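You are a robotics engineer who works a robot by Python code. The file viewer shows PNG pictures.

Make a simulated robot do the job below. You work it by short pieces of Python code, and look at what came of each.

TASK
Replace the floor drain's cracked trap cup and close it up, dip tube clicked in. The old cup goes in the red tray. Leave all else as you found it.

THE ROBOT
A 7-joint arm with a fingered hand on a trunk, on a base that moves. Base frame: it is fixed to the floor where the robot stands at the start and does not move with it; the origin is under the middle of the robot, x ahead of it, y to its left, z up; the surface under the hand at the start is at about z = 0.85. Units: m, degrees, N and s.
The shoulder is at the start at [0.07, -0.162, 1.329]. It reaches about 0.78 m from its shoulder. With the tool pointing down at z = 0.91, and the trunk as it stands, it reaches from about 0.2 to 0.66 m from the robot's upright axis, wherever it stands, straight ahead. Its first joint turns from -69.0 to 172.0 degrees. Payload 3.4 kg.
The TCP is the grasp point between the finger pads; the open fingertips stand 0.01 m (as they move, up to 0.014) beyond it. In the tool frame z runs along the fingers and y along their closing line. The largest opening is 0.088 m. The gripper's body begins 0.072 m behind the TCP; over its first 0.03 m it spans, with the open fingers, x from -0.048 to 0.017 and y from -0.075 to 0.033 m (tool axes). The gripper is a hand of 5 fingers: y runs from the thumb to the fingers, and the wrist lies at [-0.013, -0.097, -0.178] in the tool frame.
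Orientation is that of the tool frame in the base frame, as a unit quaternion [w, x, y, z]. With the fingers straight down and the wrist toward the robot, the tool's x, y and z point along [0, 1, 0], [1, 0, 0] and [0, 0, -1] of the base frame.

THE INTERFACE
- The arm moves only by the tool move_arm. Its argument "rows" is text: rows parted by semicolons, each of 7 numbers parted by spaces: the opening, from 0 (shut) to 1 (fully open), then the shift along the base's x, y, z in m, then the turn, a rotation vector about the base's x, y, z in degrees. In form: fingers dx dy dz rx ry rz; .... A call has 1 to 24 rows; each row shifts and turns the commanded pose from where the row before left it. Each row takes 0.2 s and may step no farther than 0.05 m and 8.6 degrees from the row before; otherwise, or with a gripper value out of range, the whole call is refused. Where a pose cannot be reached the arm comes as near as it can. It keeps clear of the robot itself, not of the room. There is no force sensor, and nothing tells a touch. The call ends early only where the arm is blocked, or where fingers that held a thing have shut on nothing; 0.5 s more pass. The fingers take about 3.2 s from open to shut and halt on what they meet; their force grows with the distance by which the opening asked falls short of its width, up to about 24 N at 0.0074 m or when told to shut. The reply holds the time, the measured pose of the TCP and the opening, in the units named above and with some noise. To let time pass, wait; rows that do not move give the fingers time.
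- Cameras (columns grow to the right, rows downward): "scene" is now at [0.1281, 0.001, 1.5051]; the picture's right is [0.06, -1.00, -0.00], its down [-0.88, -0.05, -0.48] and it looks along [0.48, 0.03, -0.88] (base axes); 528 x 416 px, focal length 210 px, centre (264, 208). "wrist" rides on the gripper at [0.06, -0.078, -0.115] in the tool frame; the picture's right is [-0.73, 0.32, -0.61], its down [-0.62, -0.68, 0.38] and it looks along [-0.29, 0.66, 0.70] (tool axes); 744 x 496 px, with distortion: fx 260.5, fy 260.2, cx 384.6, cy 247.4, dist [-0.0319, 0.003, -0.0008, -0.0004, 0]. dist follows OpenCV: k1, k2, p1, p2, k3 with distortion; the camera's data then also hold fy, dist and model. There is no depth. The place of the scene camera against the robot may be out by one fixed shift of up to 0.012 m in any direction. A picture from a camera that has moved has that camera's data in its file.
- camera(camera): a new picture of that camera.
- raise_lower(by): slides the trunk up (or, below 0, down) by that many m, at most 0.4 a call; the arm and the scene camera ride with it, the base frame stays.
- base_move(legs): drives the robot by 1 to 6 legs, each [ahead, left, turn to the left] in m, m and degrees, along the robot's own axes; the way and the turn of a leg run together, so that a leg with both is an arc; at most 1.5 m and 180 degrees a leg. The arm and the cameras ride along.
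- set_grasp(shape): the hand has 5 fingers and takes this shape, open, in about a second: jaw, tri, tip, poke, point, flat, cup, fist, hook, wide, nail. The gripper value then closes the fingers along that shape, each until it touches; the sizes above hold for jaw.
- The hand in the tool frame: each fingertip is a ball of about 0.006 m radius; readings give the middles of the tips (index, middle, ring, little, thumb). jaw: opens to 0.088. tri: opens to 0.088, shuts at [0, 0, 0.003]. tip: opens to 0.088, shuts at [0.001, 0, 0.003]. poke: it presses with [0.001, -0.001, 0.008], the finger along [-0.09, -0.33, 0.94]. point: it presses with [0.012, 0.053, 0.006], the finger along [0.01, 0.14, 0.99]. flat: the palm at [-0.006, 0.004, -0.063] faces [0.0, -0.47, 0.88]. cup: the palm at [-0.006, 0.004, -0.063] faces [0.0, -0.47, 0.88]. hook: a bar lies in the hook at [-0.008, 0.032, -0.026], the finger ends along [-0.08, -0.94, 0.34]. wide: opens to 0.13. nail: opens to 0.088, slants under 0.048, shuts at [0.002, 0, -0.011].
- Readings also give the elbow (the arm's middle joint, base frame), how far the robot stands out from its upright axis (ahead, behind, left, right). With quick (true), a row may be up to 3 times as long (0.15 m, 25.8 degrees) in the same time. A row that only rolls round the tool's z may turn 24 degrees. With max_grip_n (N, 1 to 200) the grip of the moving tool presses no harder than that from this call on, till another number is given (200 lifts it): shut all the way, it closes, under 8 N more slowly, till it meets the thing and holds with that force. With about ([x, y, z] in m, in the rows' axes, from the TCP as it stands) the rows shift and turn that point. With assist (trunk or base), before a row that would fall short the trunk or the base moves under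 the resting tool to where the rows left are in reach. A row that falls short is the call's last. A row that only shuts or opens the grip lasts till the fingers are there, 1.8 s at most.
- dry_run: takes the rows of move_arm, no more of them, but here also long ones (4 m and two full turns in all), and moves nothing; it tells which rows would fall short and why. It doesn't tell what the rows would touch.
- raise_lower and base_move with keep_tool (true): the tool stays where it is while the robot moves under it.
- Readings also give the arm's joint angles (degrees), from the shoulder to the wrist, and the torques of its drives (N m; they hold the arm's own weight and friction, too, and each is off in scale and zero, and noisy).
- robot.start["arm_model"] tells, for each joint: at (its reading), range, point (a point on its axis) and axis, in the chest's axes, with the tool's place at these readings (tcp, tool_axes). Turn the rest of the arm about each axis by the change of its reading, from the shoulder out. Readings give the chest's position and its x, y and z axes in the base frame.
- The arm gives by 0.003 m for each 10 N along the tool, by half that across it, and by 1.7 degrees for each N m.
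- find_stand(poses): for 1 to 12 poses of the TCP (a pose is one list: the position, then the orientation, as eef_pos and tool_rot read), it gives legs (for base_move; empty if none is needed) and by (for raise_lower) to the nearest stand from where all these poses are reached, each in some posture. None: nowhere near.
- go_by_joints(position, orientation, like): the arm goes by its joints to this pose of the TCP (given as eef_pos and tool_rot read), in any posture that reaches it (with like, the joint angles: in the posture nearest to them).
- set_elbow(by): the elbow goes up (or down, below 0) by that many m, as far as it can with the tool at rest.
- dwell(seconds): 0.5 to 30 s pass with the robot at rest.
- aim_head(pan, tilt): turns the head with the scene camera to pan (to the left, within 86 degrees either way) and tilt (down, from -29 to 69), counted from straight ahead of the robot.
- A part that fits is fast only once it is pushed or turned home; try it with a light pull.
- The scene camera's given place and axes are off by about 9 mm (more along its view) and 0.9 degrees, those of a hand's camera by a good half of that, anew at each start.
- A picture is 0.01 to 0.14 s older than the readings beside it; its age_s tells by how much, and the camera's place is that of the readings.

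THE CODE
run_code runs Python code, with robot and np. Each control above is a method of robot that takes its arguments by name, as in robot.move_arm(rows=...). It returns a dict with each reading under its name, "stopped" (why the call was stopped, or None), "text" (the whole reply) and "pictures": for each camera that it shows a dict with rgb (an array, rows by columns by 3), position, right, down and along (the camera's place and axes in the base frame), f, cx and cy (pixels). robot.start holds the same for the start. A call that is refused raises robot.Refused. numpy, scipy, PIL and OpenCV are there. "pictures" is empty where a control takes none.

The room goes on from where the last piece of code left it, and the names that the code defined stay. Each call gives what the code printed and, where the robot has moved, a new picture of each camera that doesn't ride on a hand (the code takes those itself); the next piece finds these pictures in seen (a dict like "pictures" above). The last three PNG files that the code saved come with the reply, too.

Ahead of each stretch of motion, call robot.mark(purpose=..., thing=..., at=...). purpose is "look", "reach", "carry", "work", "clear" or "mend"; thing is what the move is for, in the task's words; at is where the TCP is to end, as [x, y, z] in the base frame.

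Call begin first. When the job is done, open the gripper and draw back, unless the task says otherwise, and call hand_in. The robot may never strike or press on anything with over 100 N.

Request:
begin()

```text
The code runs in /workdir/runs/start0.
t: 0.0
eef_pos: [0.5705, -0.345, 1.0133]
tool_rot: [-0.001, 0.707, 0.707, 0.0]
finger_gap: 0.0877
shape: jaw
fingertips: [[0.0048, 0.049, 0.0021], [-0.0088, 0.0498, 0.0037], [-0.0229, 0.0501, -0.0003], [-0.0363, 0.0481, -0.0155], [0.0003, -0.0499, 0.0003]]
joint angles: [55.5, 60.0, -66.6, 82.2, 58.0, -46.8, 27.6]
joint torques: [6.5, 4.89, 5.4, 0.97, 0.07, 0.45, -0.01]
elbow: [0.2238, -0.4141, 1.2393]
trunk travel left (down, up): [-0.815, 0.125]
robot x, y, heading: [0.0011, -0.0026, -0.1]
stands out: [0.634, 0.261, 0.261, 0.486]
chest position: [0.001, -0.0019, 1.3335]
chest axes: [[1.0, 0.0, -0.0007], [0.0, 1.0, 0.0022], [0.0007, -0.0022, 1.0]]
head pan, tilt: [3.2, 61.3]
at 0 s; pictures: scene
```

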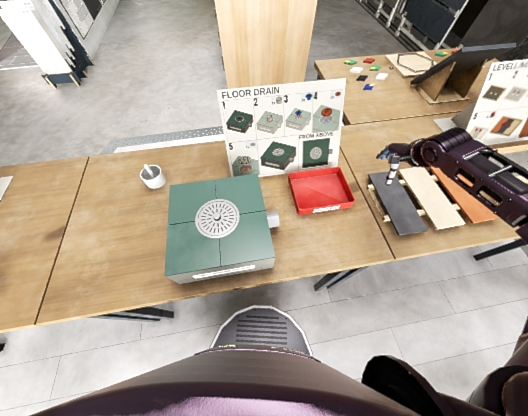

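```python
from PIL import Image
import cv2, json
print({k:v for k,v in robot.start.items() if k!='pictures'})
def save(p,name,crop=None,s=1):
    im=Image.fromarray(np.asarray(p['rgb']).astype(np.uint8))
    if crop: im=im.crop(crop)
    im=im.resize((int(im.width*s),int(im.height*s)),Image.LANCZOS)
    im.save(name)
r=robot.camera(camera='scene'); sc=r['pictures']['scene']
print({k:v for k,v in sc.items() if k!='rgb'})
save(sc,'a.png',(210,70,360,190),7)
save(sc,'b.png',(120,140,380,300),4)
r=robot.camera(camera='wrist'); w=r['pictures']['wrist']
print({k:v for k,v in w.items() if k!='rgb'})
save(w,'c.png',None,1.5)
```

```text
{'stopped': None, 'text': 't: 0.0\neef_pos: [0.5705, -0.345, 1.0133]\ntool_rot: [-0.001, 0.707, 0.707, 0.0]\nfinger_gap: 0.0877\nshape: jaw\nfingertips: [[0.0048, 0.049, 0.0021], [-0.0088, 0.0498, 0.0037], [-0.0229, 0.0501, -0.0003], [-0.0363, 0.0481, -0.0155], [0.0003, -0.0499, 0.0003]]\njoint angles: [55.5, 60.0, -66.6, 82.2, 58.0, -46.8, 27.6]\njoint torques: [6.5, 4.89, 5.4, 0.97, 0.07, 0.45, -0.01]\nelbow: [0.2238, -0.4141, 1.2393]\ntrunk travel left (down, up): [-0.815, 0.125]\nrobot x, y, heading: [0.0011, -0.0026, -0.1]\nstands out: [0.634, 0.261, 0.261, 0.486]\nchest position: [0.001, -0.0019, 1.3335]\nchest axes: [[1.0, 0.0, -0.0007], [0.0, 1.0, 0.0022], [0.0007, -0.0022, 1.0]]\nhead pan, tilt: [3.2, 61.3]', 't': 0.0, 'eef_pos': [0.5705, -0.345, 1.0133], 'tool_rot': [-0.001, 0.707, 0.707, 0.0], 'finger_gap': 0.0877, 'shape': 'jaw', 'fingertips': [[0.0048, 0.049, 0.0021], [-0.0088, 0.0498, 0.0037], [-0.0229, 0.0501, -0.0003], [-0.0363, 0.0481, -0.0155], [0.0003, -0.0499, 0.0003]], 'joint angles': [55.5, 60.0, -66.6, 82.2, 58.0, -46.8, 27.6], 'joint torques': [6.5, 4.89, 5.4, 0.97, 0.07, 0.45, -0.01], 'elbow': [0.2238, -0.4141, 1.2393],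 'trunk travel left (down, up)': [-0.815, 0.125], 'robot x, y, heading': [0.0011, -0.0026, -0.1], 'stands out': [0.634, 0.261, 0.261, 0.486], 'chest position': [0.001, -0.0019, 1.3335], 'chest axes': [[1.0, 0.0, -0.0007], [0.0, 1.0, 0.0022], [0.0007, -0.0022, 1.0]], 'head pan, tilt': [3.2, 61.3], 'arm_model': {'at': [55.53, 59.98, -66.58, 82.2, 58.03, -46.77, 27.62], 'range': [[-66.0, 170.0], [-23.0, 147.0], [-147.0, 147.0], [2.0, 144.0], [-164.0, 164.0], [-81.0, 81.0], [-172.0, 172.0]], 'point': [[0.0691, -0.0922, -0.0037], [0.0691, -0.1587, -0.0036], [0.1073, -0.239, -0.0296], [0.2216, -0.4133, -0.0939], [0.3074, -0.4115, -0.1147], [0.4721, -0.3516, -0.1429], [0.5053, -0.3518, -0.1869]], 'axis': [[0.0, -1.0, 0.0022], [-0.5654, -0.0018, -0.8248], [0.4127, -0.8665, -0.2809], [0.2349, -0.1968, 0.9519], [0.928, 0.3369, -0.1594], [0.3698, -0.8853, 0.2819], [0.6021, -0.0028, -0.7984]], 'slides': [False, False, False, False, False, False, False], 'tcp': [0.5691, -0.3397, -0.3208], 'tool_axes': [[0.0003, 1.0, -0.0032], [1.0, -0.0003, 0.0003], [0.0003, -0.0032, -1.0]]}}
{'position': array([1.2810e-01, 1.0000e-03, 1.5051e+00]), 'right': array([ 0.0555, -0.9985, -0.0022]), 'down': array([-0.8759, -0.0476, -0.4801]), 'along': array([ 0.4793,  0.0286, -0.8772]), 'f': 210.1, 'cx': 264.0, 'cy': 208.0, 'age_s': 0.048}
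{'position': array([ 0.4916, -0.2842,  1.1287]), 'right': array([ 0.3231, -0.7274,  0.6054]), 'down': array([-0.6826, -0.6222, -0.3833]), 'along': array([ 0.6555, -0.2894, -0.6975]), 'f': 260.5, 'cx': 384.6, 'cy': 247.4, 'fy': 260.2, 'dist': array([-0.0319,  0.003 , -0.0008, -0.0004,  0.    ]), 'model': 'radial', 'age_s': 0.036}
at 0 s; pictures: a.png, b.png, c.png
```

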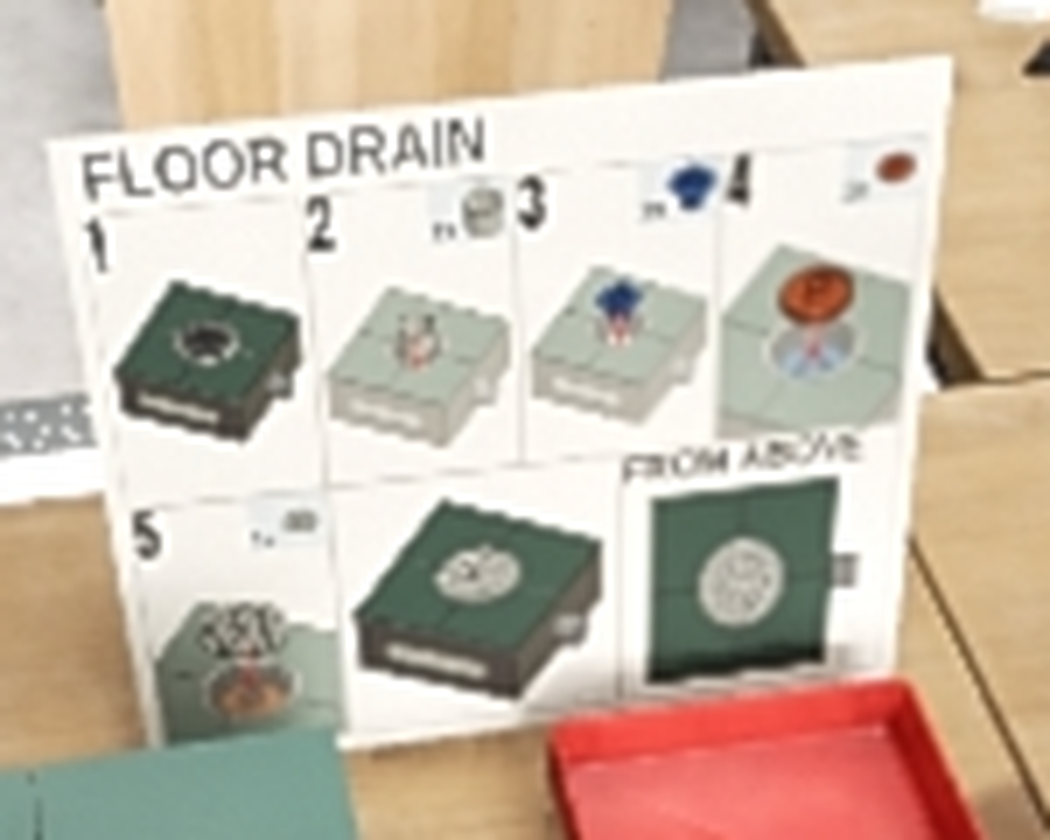

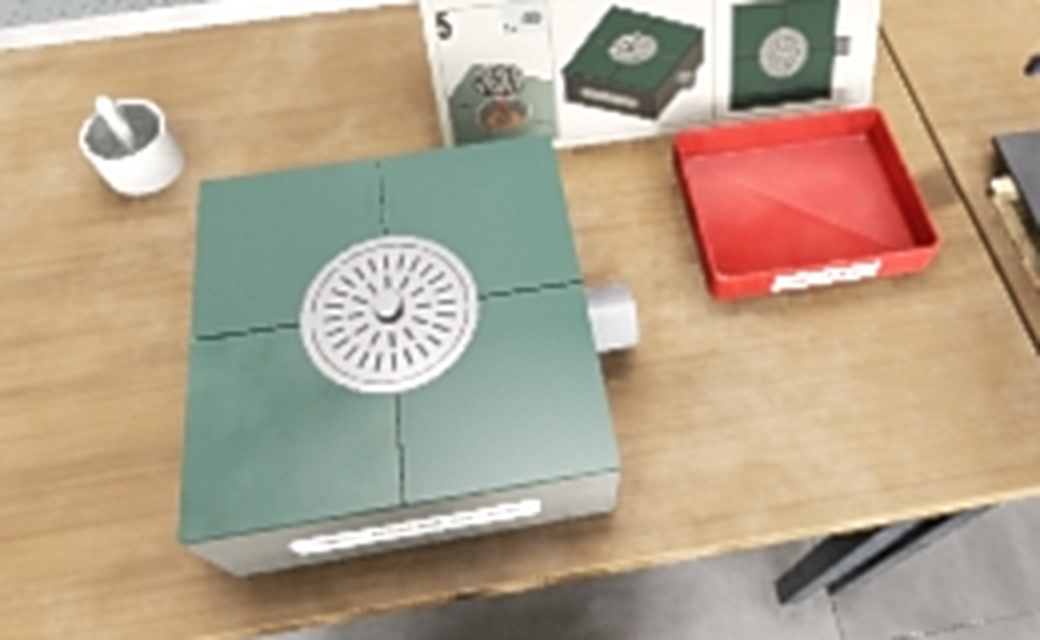

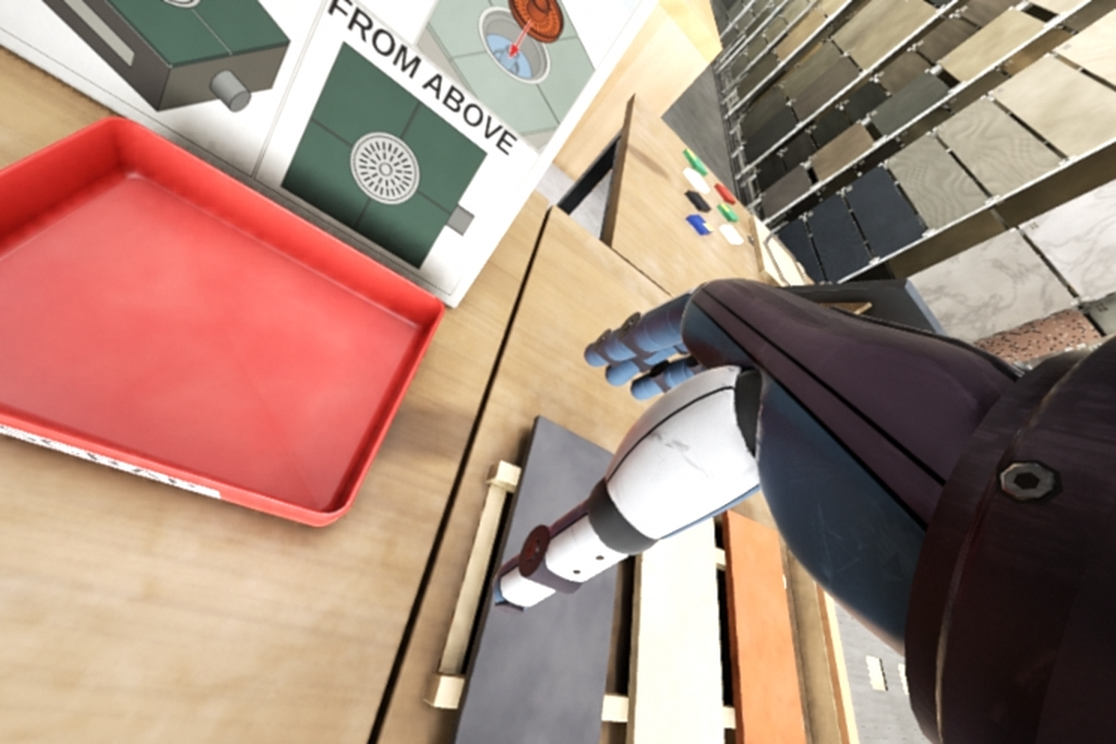

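```python
from scipy.spatial.transform import Rotation as Rot
np.set_printoptions(precision=4,suppress=True)
def ray(p,u,v):
    if 'dist' in p:
        K=np.array([[p['f'],0,p['cx']],[0,p['fy'],p['cy']],[0,0,1]])
        x,y=cv2.undistortPointsIter(np.array([[[u,v]]],float),K,np.array(p['dist'],float),None,None,(3,50,1e-9))[0,0]
    else: x,y=(u-p['cx'])/p['f'],(v-p['cy'])/p['f']
    d=np.array(p['along'])+x*np.array(p['right'])+y*np.array(p['down'])
    return np.array(p['position'],float),d/np.linalg.norm(d)
def onz(p,u,v,z):
    o,d=ray(p,u,v); return o+d*(z-o[2])/d[2]
def proj(p,X):
    X=np.atleast_2d(X)-np.array(p['position'])
    z=X@p['along']; x=X@p['right']/z; y=X@p['down']/z
    if 'dist' in p:
        k1,k2,p1,p2,k3=p['dist']; r2=x*x+y*y; f=1+k1*r2+k2*r2**2+k3*r2**3
        x,y=x*f+2*p1*x*y+p2*(r2+2*x*x), y*f+p1*(r2+2*y*y)+2*p2*x*y
    return np.stack([p['cx']+p['f']*x,p['cy']+p.get('fy',p['f'])*y],1)
def avg(cam,n=8):
    ps=[robot.camera(camera=cam)['pictures'][cam] for i in range(n)]
    p=dict(ps[-1]); p['rgb']=np.mean([np.asarray(q['rgb'],float) for q in ps],0)
    for k in ['position','right','down','along']: p[k]=np.mean([q[k] for q in ps],0)
    return p
def tri(obs):
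    A=np.zeros((3,3));b=np.zeros(3)
    for p,u,v in obs:
        o,d=ray(p,u,v); M=np.eye(3)-np.outer(d,d); A+=M;b+=M@o
    X=np.linalg.solve(A,b)
    return X,[np.linalg.norm(np.cross(X-ray(p,u,v)[0],ray(p,u,v)[1])) for p,u,v in obs]
sc0=avg('scene',10); w0=avg('wrist',4)
save(sc0,'a.png',(155,165,295,295),8)
save(sc0,'b.png',(130,155,180,200),16)
save(sc0,'c.png',None,2.5)
def b2(u,v): return (120+u/4-.5,140+v/4-.5)
for n,uv in dict(fl=(237,575),fr=(614,511),cupb=(140,195),tr1=(715,298),tr2=(925,270)).items(): print(n,onz(sc0,*b2(*uv),0.85))
for z in [0.92,0.93,0.94,0.95]:
    print(z,[onz(sc0,*b2(*uv),z)[:2] for uv in [(180,540),(619,468),(551,137),(201,182),(390,314)]])
```

```text
fl [0.2175 0.2614 0.85  ]
fr [ 0.2799 -0.0169  0.85  ]
cupb [0.5481 0.4374 0.85  ]
tr1 [ 0.4687 -0.0986  0.85  ]
tr2 [ 0.5069 -0.2858  0.85  ]
0.92 [array([0.2281, 0.2778]), array([ 0.2938, -0.0174]), array([0.5824, 0.0511]), array([0.519 , 0.3432]), array([0.4047, 0.1634])]
0.93 [array([0.2264, 0.2731]), array([ 0.291 , -0.0171]), array([0.5747, 0.0503]), array([0.5123, 0.3374]), array([0.3999, 0.1606])]
0.94 [array([0.2247, 0.2684]), array([ 0.2881, -0.0168]), array([0.5669, 0.0494]), array([0.5056, 0.3315]), array([0.3952, 0.1579])]
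0.95 [array([0.223 , 0.2636]), array([ 0.2853, -0.0165]), array([0.5591, 0.0486]), array([0.499 , 0.3257]), array([0.3905, 0.1551])]
at 0 s; pictures: a.png, b.png, c.png
```

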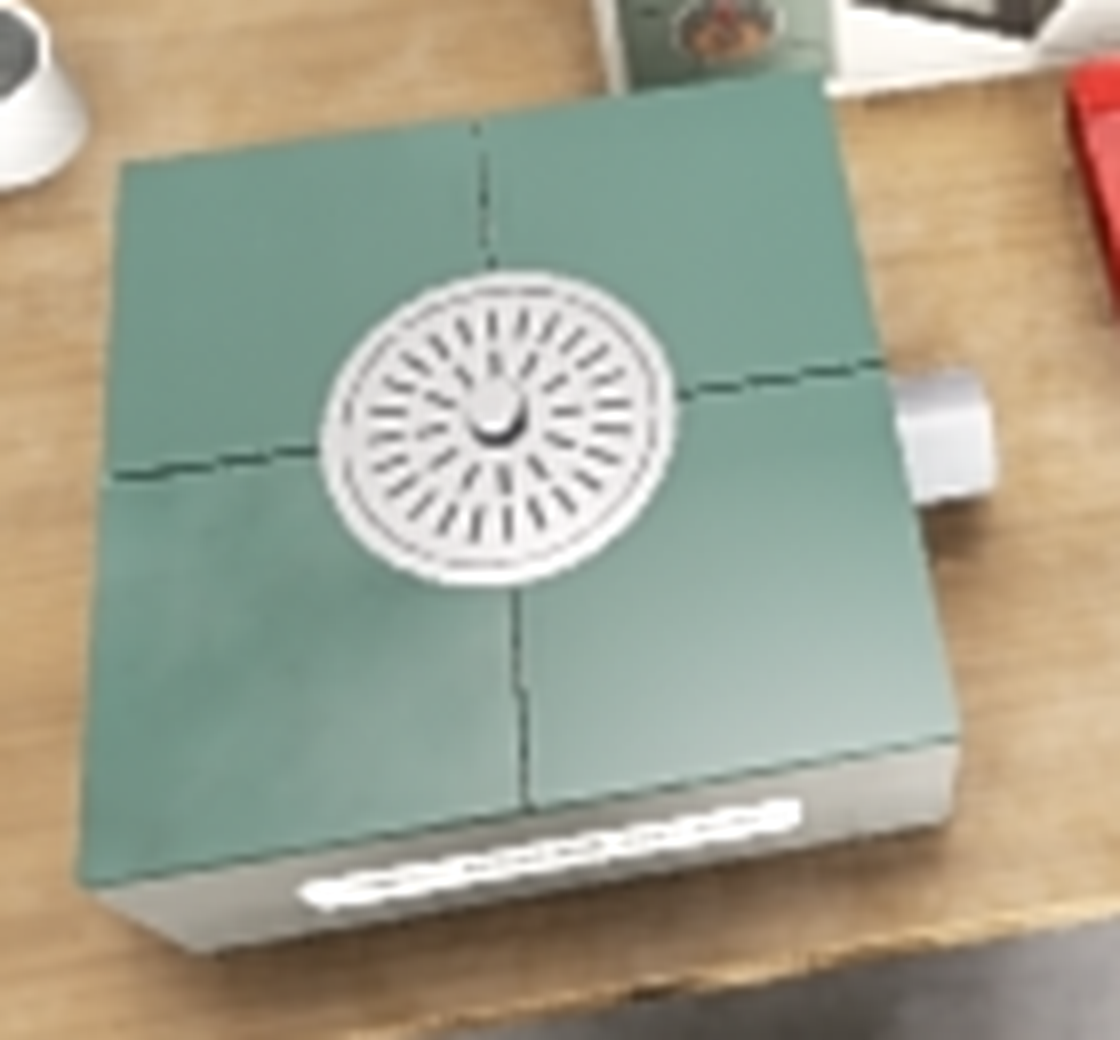

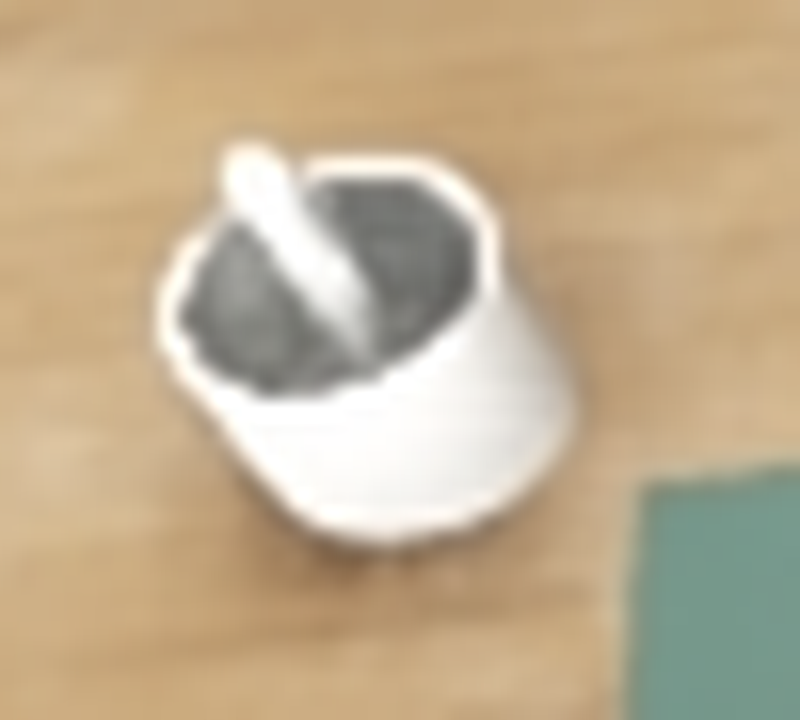

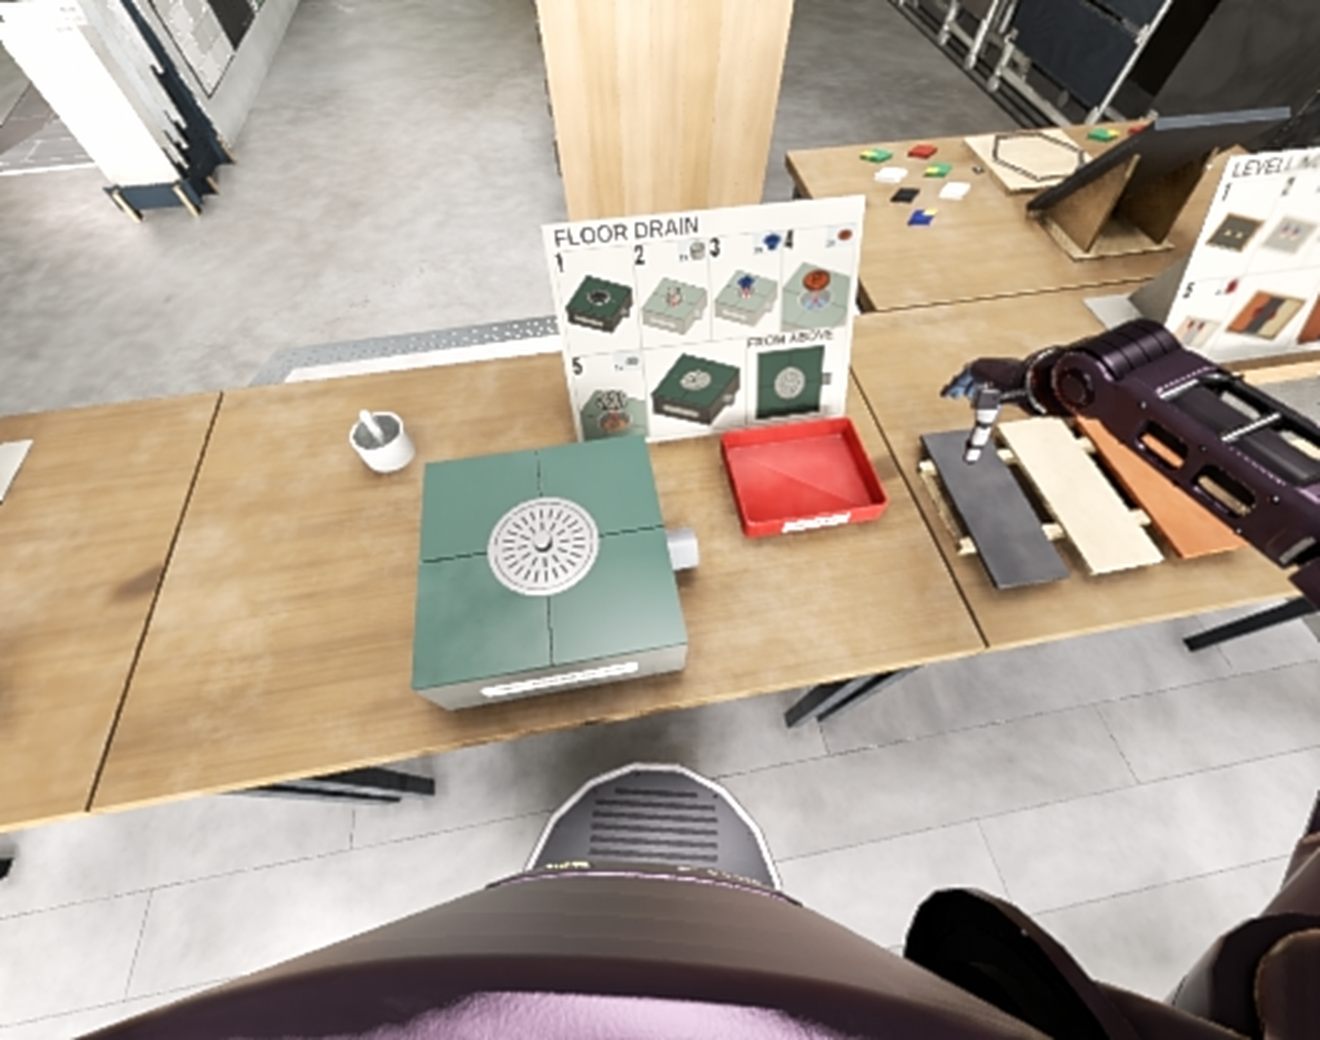

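```python
def c25(u,v): return (u/2.5-.5,v/2.5-.5)
for n,uv,z in [('edge',(0,830),.85),('edge',(600,720),.85),('edge',(987,647),.85),('legR',(790,725),0),('legL',(432,790),0),('cardBL',(585,445),.85),('cardBR',(845,420),.85),
  ('tray',(722,433),.88),('tray',(848,417),.88),('tray',(886,502),.88),('tray',(746,525),.88),('pipe',(697,548),.90)]:
    print(n,onz(sc0,*c25(*uv),z))
for z in [1.05,1.1,1.15]: print('cardtop',onz(sc0,*c25(542,225),z),onz(sc0,*c25(865,196),z))
def Rtool(psi,tilt=0):
    # psi: heading of tool y ; tilt about tool x
    R0=np.array([[0,1,0],[1,0,0],[0,0,-1.]])
    return Rot.from_euler('z',psi,degrees=True).as_matrix()@R0@Rot.from_euler('x',tilt,degrees=True).as_matrix()
def quat(R):
    q=Rot.from_matrix(R).as_quat(); return [q[3],q[0],q[1],q[2]]
def Rq(q): return Rot.from_quat([q[1],q[2],q[3],q[0]]).as_matrix()
P=[[0.388,0.154,0.93]+quat(Rtool(12)),[0.388,0.154,1.08]+quat(Rtool(12)),[0.57,0.46,0.93]+quat(Rtool(35)),[0.57,0.46,1.06]+quat(Rtool(35)),[0.55,-0.17,0.93]+quat(Rtool(-20))]
print(robot.find_stand(poses=[[float(x) for x in p] for p in P])['text'])
```

```text
edge [0.0684 0.7133 0.85  ]
edge [0.2156 0.0796 0.85  ]
edge [ 0.3286 -0.396   0.85  ]
legR [ 0.3447 -0.3309  0.    ]
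legL [0.1374 0.5914 0.    ]
cardBL [0.6138 0.1475 0.85  ]
cardBR [ 0.6849 -0.2588  0.85  ]
tray [ 0.6246 -0.0609  0.88  ]
tray [ 0.6655 -0.2521  0.88  ]
tray [ 0.5168 -0.2873  0.88  ]
tray [ 0.4701 -0.0933  0.88  ]
pipe [ 0.4223 -0.027   0.9   ]
cardtop [0.8497 0.2129 1.05  ] [ 0.9456 -0.257   1.05  ]
cardtop [0.7704 0.1896 1.1   ] [ 0.8558 -0.2287  1.1   ]
cardtop [0.6911 0.1664 1.15  ] [ 0.766  -0.2003  1.15  ]
legs: [[-0.075, 0.3, 0.0], [0.0, 0.0, 30.0]]
by: -0.2
at 0 s; pictures: scene
```

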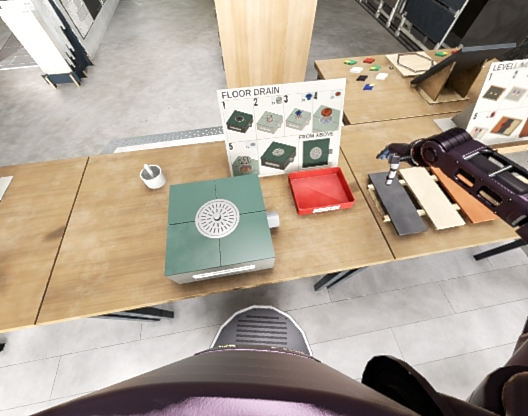

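```python
from scipy.optimize import least_squares
am=robot.start['arm_model']
q0=np.array(am['at']); rng=np.array(am['range']); pts=np.array(am['point']); axs=np.array(am['axis']); axs/=np.linalg.norm(axs,axis=1)[:,None]
T0=np.eye(4); T0[:3,:3]=np.array(am['tool_axes']).T; T0[:3,3]=am['tcp']
def fk(q,all=False):
    T=np.eye(4); js=[]
    for i in range(7):
        js.append(T[:3,:3]@pts[i]+T[:3,3])
        R=Rot.from_rotvec(axs[i]*np.radians(q[i]-q0[i])).as_matrix(); A=np.eye(4);A[:3,:3]=R;A[:3,3]=pts[i]-R@pts[i]; T=T@A
    return (T@T0,js) if all else T@T0
def ik(pos,R,stand,qi=q0):
    x,y,h,dz=stand; Rb=Rot.from_euler('z',h,degrees=True).as_matrix()
    p=Rb.T@(np.array(pos)-[x,y,1.3335+dz]); Rr=Rb.T@R
    mid=rng.mean(1); half=(rng[:,1]-rng[:,0])/2
    def f(q):
        T=fk(q); return np.r_[(T[:3,3]-p)*1000,Rot.from_matrix(T[:3,:3]@Rr.T).as_rotvec()*300,0.5*((q-mid)/half)**3,0.002*(q-qi)]
    s=least_squares(f,qi,bounds=(rng[:,0],rng[:,1]),max_nfev=60)
    return s.x,np.linalg.norm(s.fun[:6]),Rb@fk(s.x,True)[1][3]+[x,y,1.3335+dz]
for stand in [(-0.065,0.27,13,-0.1),(-0.065,0.27,20,-0.1),(-0.07,0.3,13,-0.12)]:
    print(stand)
    for n,p,psi in [('drain',[0.388,0.154,0.93],10),('drain',[0.388,0.154,0.93],30),('drainup',[0.388,0.154,1.08],10),('drainup',[0.388,0.154,1.08],30),('cup',[0.57,0.46,0.93],35),('tray',[0.55,-0.16,0.93],-25),('left',[0.3,0.45,0.87],50),('right',[0.37,-0.15,0.87],-10)]:
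        q,e,el=ik(p,Rtool(psi),stand); print('  ',n,psi,q.round(0),round(e,1),el.round(2))
```

```text
(-0.065, 0.27, 13, -0.1)
   drain 10 [ 63.  70. -89. 133.  29. -67.  79.] 0.0 [ 0.21 -0.12  1.17]
   drain 30 [ 50.  74. -73. 129.  40. -52.  50.] 0.0 [ 0.19 -0.13  1.17]
   drainup 10 [ 112.   73. -108.  139.   62.  -75.   73.] 0.0 [ 0.21 -0.12  1.27]
   drainup 30 [ 92.  79. -85. 135.  70. -66.  44.] 0.0 [ 0.19 -0.14  1.24]
   cup 35 [ 73.   6. -82.  48.  57. -50.  27.] 0.0 [0.33 0.2  1.15]
   tray -25 [ 48.  71. -56.  67.  58. -49.  41.] 0.0 [ 0.2  -0.12  1.16]
   left 50 [  67.   18. -104.  113.   25.  -66.   74.] 0.0 [0.32 0.12 1.11]
   right -10 [ 36.  98. -84. 102.  21. -18.  88.] 0.0 [ 0.1  -0.17  1.24]
(-0.065, 0.27, 20, -0.1)
   drain 10 [ 49.  80. -77. 136.  27. -66.  81.] 0.0 [ 0.22 -0.11  1.18]
   drain 30 [ 38.  84. -65. 132.  37. -47.  56.] 0.0 [ 0.2  -0.13  1.19]
   drainup 10 [ 97.  85. -90. 142.  62. -80.  70.] 0.0 [ 0.21 -0.12  1.24]
   drainup 30 [ 61.  90. -54. 138.  71. -66.  42.] 0.0 [ 0.19 -0.14  1.23]
   cup 35 [ 73.  18. -83.  60.  55. -51.  35.] 0.0 [0.35 0.18 1.15]
   tray -25 [ 43.  83. -62.  69.  65. -41.  46.] 0.0 [ 0.21 -0.12  1.19]
   left 50 [  67.   26. -104.  118.   23.  -68.   78.] 0.0 [0.34 0.13 1.11]
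   right -10 [  54.  105. -107.  102.   10.  -15.   99.] 0.0 [ 0.11 -0.16  1.26]
(-0.07, 0.3, 13, -0.12)
   drain 10 [ 60.  77. -81. 133.  35. -64.  72.] 0.0 [ 0.18 -0.11  1.16]
   drain 30 [ 48.  80. -68. 128.  48. -49.  43.] 0.0 [ 0.17 -0.12  1.17]
   drainup 10 [ 110.   79. -100.  136.   67.  -76.   63.] 0.0 [ 0.18 -0.11  1.24]
   drainup 30 [ 91.  83. -80. 132.  77. -67.  35.] 0.0 [ 0.16 -0.12  1.22]
   cup 35 [ 76.  12. -84.  56.  60. -51.  29.] 0.0 [0.33 0.19 1.14]
   tray -25 [ 49.  71. -51.  59.  62. -50.  30.] 0.0 [ 0.2  -0.09  1.14]
   left 50 [  71.   24. -105.  119.   27.  -66.   74.] 0.0 [0.32 0.12 1.11]
   right -10 [ 36. 100. -83.  97.  41. -13.  68.] 0.0 [ 0.09 -0.14  1.24]
at 0 s; pictures: none, as the robot has not moved
```

```python
for stand in [(-0.08,0.29,13,-0.05),(-0.07,0.29,13,0),(-0.085,0.29,15,-0.08)]:
    print(stand)
    for n,p,psi in [('drain',[0.388,0.154,0.93],30),('drain',[0.388,0.154,0.93],50),('drain',[0.388,0.154,0.93],80),('drainup',[0.388,0.154,1.06],30),('drainup',[0.388,0.154,1.06],50),('cup',[0.57,0.46,0.93],50),('cupup',[0.56,0.45,1.05],50),('tray',[0.55,-0.15,0.93],0),('trayup',[0.54,-0.13,1.05],0),('left',[0.3,0.45,0.87],70),('right',[0.37,-0.15,0.87],20)]:
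        q,e,el=ik(p,Rtool(psi),stand); print('  ',n,psi,q.round(0),round(e,1),el.round(2))
```

```text
(-0.08, 0.29, 13, -0.05)
   drain 30 [ 38.  72. -67. 119.  37. -44.  45.] 0.0 [ 0.17 -0.11  1.19]
   drain 50 [ 40.  73. -67. 113.  63. -35.   6.] 0.0 [ 0.17 -0.11  1.2 ]
   drain 80 [ 42.  68. -64. 100.  99. -47. -51.] 0.0 [ 0.19 -0.1   1.19]
   drainup 30 [ 67.  80. -75. 130.  60. -57.  40.] 0.0 [ 0.17 -0.12  1.26]
   drainup 50 [ 62.  80. -69. 123.  79. -50.   6.] 0.0 [ 0.16 -0.13  1.25]
   cup 50 [ 69.  -1. -75.  22.  81. -41. -20.] 0.0 [0.3  0.25 1.18]
   cupup 50 [ 81.  14. -83.  55.  78. -52.   4.] 0.0 [0.33 0.17 1.24]
   tray 0 [ 46.  59. -43.  37.  86. -43. -24.] 0.0 [ 0.22 -0.07  1.17]
   trayup 0 [ 60.  75. -60.  64.  83. -51.  -0.] 0.0 [ 0.18 -0.11  1.24]
   left 70 [ 49.  25. -86. 103.  34. -51.  28.] 0.0 [0.26 0.1  1.09]
   right 20 [-28.  81. -13.  74. 142. -21. -68.] 0.0 [ 0.09 -0.15  1.22]
(-0.07, 0.29, 13, 0)
   drain 30 [ 28.  68. -64. 114.  29. -40.  47.] 0.0 [ 0.17 -0.1   1.21]
   drain 50 [ 33.  69. -67. 108.  57. -30.   7.] 0.0 [ 0.18 -0.1   1.22]
   drain 80 [ 34.  65. -62.  96.  97. -43. -56.] 0.0 [ 0.19 -0.09  1.21]
   drainup 30 [ 53.  79. -71. 130.  49. -52.  44.] 0.0 [ 0.17 -0.12  1.29]
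   drainup 50 [ 50.  80. -67. 123.  71. -44.   8.] 0.0 [ 0.17 -0.12  1.29]
   cup 50 [ 67.  -6. -92.  12. 104. -33. -31.] 5.6 [0.29 0.27 1.21]
   cupup 50 [ 75.  14. -81.  56.  71. -49.   6.] 0.0 [0.33 0.17 1.25]
   tray 0 [ 43.  52. -33.  24.  86. -40. -37.] 0.0 [ 0.24 -0.04  1.2 ]
   trayup 0 [ 40.  72. -41.  64.  79. -48.  -1.] 0.0 [ 0.18 -0.11  1.26]
   left 70 [ 39.  23. -82.  96.  30. -47.  21.] 0.0 [0.24 0.1  1.1 ]
   right 20 [ 23.  80. -81.  65.  13.  20.  70.] 0.0 [ 0.14 -0.13  1.26]
(-0.085, 0.29, 15, -0.08)
   drain 30 [ 41.  77. -67. 123.  41. -45.  45.] 0.0 [ 0.17 -0.11  1.19]
   drain 50 [ 42.  77. -66. 116.  67. -37.   6.] 0.0 [ 0.17 -0.11  1.19]
   drain 80 [ 45.  73. -63. 103. 102. -48. -49.] 0.0 [ 0.18 -0.1   1.18]
   drainup 30 [ 71.  83. -73. 130.  66. -59.  38.] 0.0 [ 0.16 -0.12  1.24]
   drainup 50 [ 66.  84. -67. 123.  84. -54.   5.] 0.0 [ 0.16 -0.12  1.24]
   cup 50 [ 71.   7. -76.  35.  76. -45. -10.] 0.0 [0.31 0.22 1.16]
   cupup 50 [ 85.  17. -85.  56.  81. -54.   5.] 0.0 [0.33 0.17 1.23]
   tray 0 [ 46.  65. -46.  42.  88. -44. -19.] 0.0 [ 0.21 -0.08  1.16]
   trayup 0 [ 67.  78. -65.  64.  85. -54.  -1.] 0.0 [ 0.18 -0.11  1.23]
   left 70 [ 55.  29. -89. 108.  37. -52.  33.] 0.0 [0.28 0.09 1.09]
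   right 20 [  80.   93. -128.   78.  164.  -19.  -81.] 0.0 [ 0.1  -0.14  1.23]
at 0 s; pictures: none, as the robot has not moved
```

```python
def state(n=1):
    rs=[robot.camera(camera='wrist') for i in range(n)]
    return rs
r=robot.camera(camera='wrist'); print(r.keys())
last=robot.start
def pose(): return np.array(last['eef_pos']),Rq(last['tool_rot'])
def brief(r):
    R=Rq(r['tool_rot']); print('t',r['t'],'pos',r['eef_pos'],'psi %.1f'%np.degrees(np.arctan2(R[1,1],R[0,1])),'z',R[:,2].round(3),'gap',r['finger_gap'],'stop',r['stopped'],'\n  q',r['joint angles'],'tau',r['joint torques'])
grip=1.0
def plan(wps,start=None,g0=None):
    # wps: list of (pos,R,opening,step)
    p,R=start if start else pose(); g=grip if g0 is None else g0; rows=[]
    for P,RR,G,st in wps:
        P=np.array(P,float); RR=R if RR is None else RR; G=g if G is None else G
        rv=Rot.from_matrix(RR@R.T).as_rotvec(degrees=True)
        n=max(1,int(np.ceil(np.linalg.norm(P-p)/st-1e-6)),int(np.ceil(np.linalg.norm(rv)/8)))
        for i in range(n): rows.append([g+(G-g)*(i+1)/n,*((P-p)/n),*(rv/n)])
        p,R,g=P,RR,G
    return rows
def txt(rows): return '; '.join(' '.join('%.5f'%x for x in r) for r in rows)
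def run(rows,**kw):
    global last,grip
    for i in range(0,len(rows),24):
        last=robot.move_arm(rows=txt(rows[i:i+24]),**kw); grip=rows[i:i+24][-1][0]
        if last['stopped']: print(last['text']); break
    brief(last); return last
def go(wps,**kw): return run(plan(wps),**kw)
robot.mark(purpose='reach',thing='drain grate',at=[0.38,0.15,1.15])
go([([0.40,-0.25,1.15],Rtool(22),1.0,0.04)])
last=robot.base_move(legs=[[-0.035,0.296,14]]); print(last['text'])
w1=avg('wrist',3); save(w1,'a.png',None,1.8)
```

```text
dict_keys(['stopped', 'text', 'taken', 'pictures'])
t 2.4 pos [0.399, -0.2478, 1.151] psi 21.6 z [ 0.  0. -1.] gap 0.0877 stop None 
  q [59.2, 85.6, -58.5, 134.6, 70.6, -59.7, 31.2] tau [3.32, 3.57, 5.03, 0.27, -0.11, 0.36, 0.06]
t: 4.6
eef_pos: [0.3773, 0.1363, 1.1524]
tool_rot: [0.0, 0.455, 0.89, -0.001]
finger_gap: 0.0877
shape: jaw
fingertips: [[0.0048, 0.049, 0.0021], [-0.0088, 0.0498, 0.0037], [-0.0229, 0.0501, -0.0003], [-0.0363, 0.0481, -0.0155], [0.0003, -0.0499, 0.0003]]
joint angles: [59.2, 85.8, -58.6, 134.5, 70.8, -59.5, 31.0]
joint torques: [3.25, 3.62, 5.35, 0.23, -0.05, 0.43, 0.01]
elbow: [0.156, -0.1435, 1.3169]
trunk travel left (down, up): [-0.815, 0.125]
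robot x, y, heading: [-0.0688, 0.2812, 14.4]
stands out: [0.465, 0.261, 0.261, 0.539]
chest position: [-0.0703, 0.2783, 1.3329]
chest axes: [[0.9697, 0.2443, -0.0004], [-0.2443, 0.9697, 0.004], [0.0013, -0.0038, 1.0]]
head pan, tilt: [3.2, 61.3]
at 5 s; pictures: scene, a.png
```

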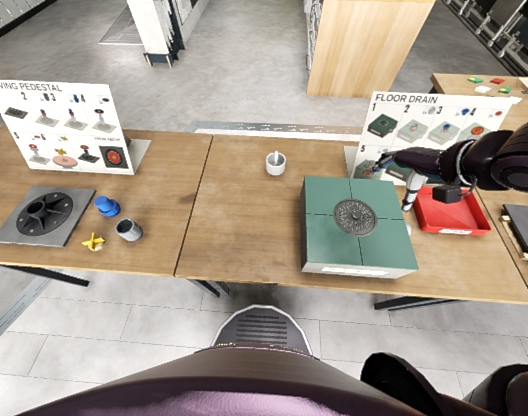

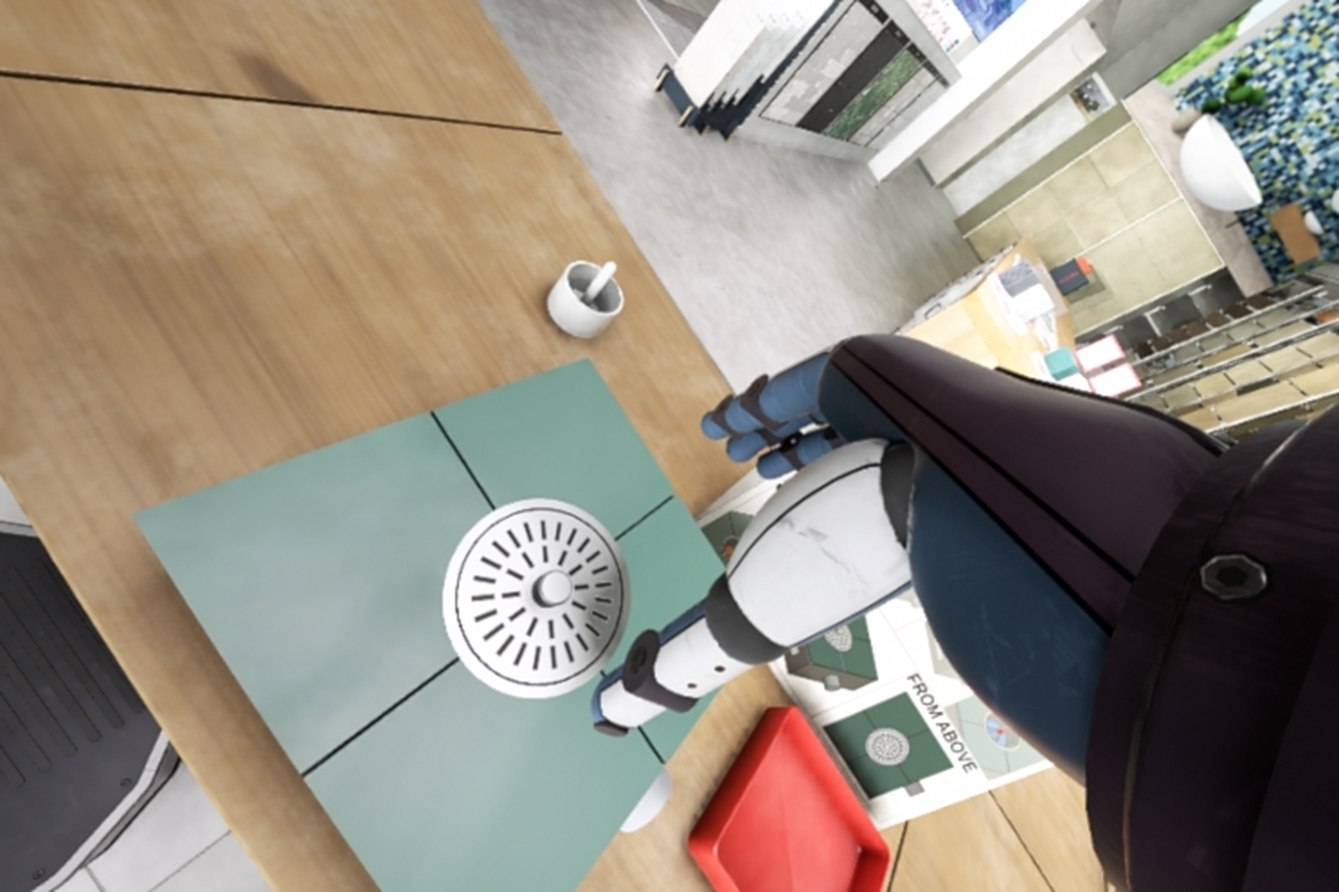

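```python
sc1=avg('scene',6)
robot.mark(purpose='reach',thing='drain grate',at=[0.377,0.136,1.06])
last=robot.raise_lower(by=-0.09); brief(last)
last=robot.aim_head(pan=-25,tilt=52); brief(last)
sc2=avg('scene',6); w2=avg('wrist',4)
save(w2,'a.png',None,1.8); save(sc2,'b.png',(150,60,450,300),4.5); save(w1,'c.png',(230,260,370,400),8)
```

```text
t 6.3 pos [0.3762, 0.1399, 1.0613] psi 35.8 z [-0.    -0.004 -1.   ] gap 0.0877 stop None 
  q [55.6, 85.5, -55.3, 134.4, 70.3, -59.6, 31.0] tau [2.77, 4.22, 4.63, -0.24, -0.11, 0.47, 0.03]
t 7.6 pos [0.3762, 0.1399, 1.0608] psi 35.8 z [-0.001 -0.002 -1.   ] gap 0.0877 stop None 
  q [55.6, 85.5, -55.4, 134.4, 70.2, -59.5, 31.0] tau [2.92, 4.47, 4.86, -0.08, 0.0, 0.42, -0.04]
at 8 s; pictures: scene, a.png, b.png, c.png
```

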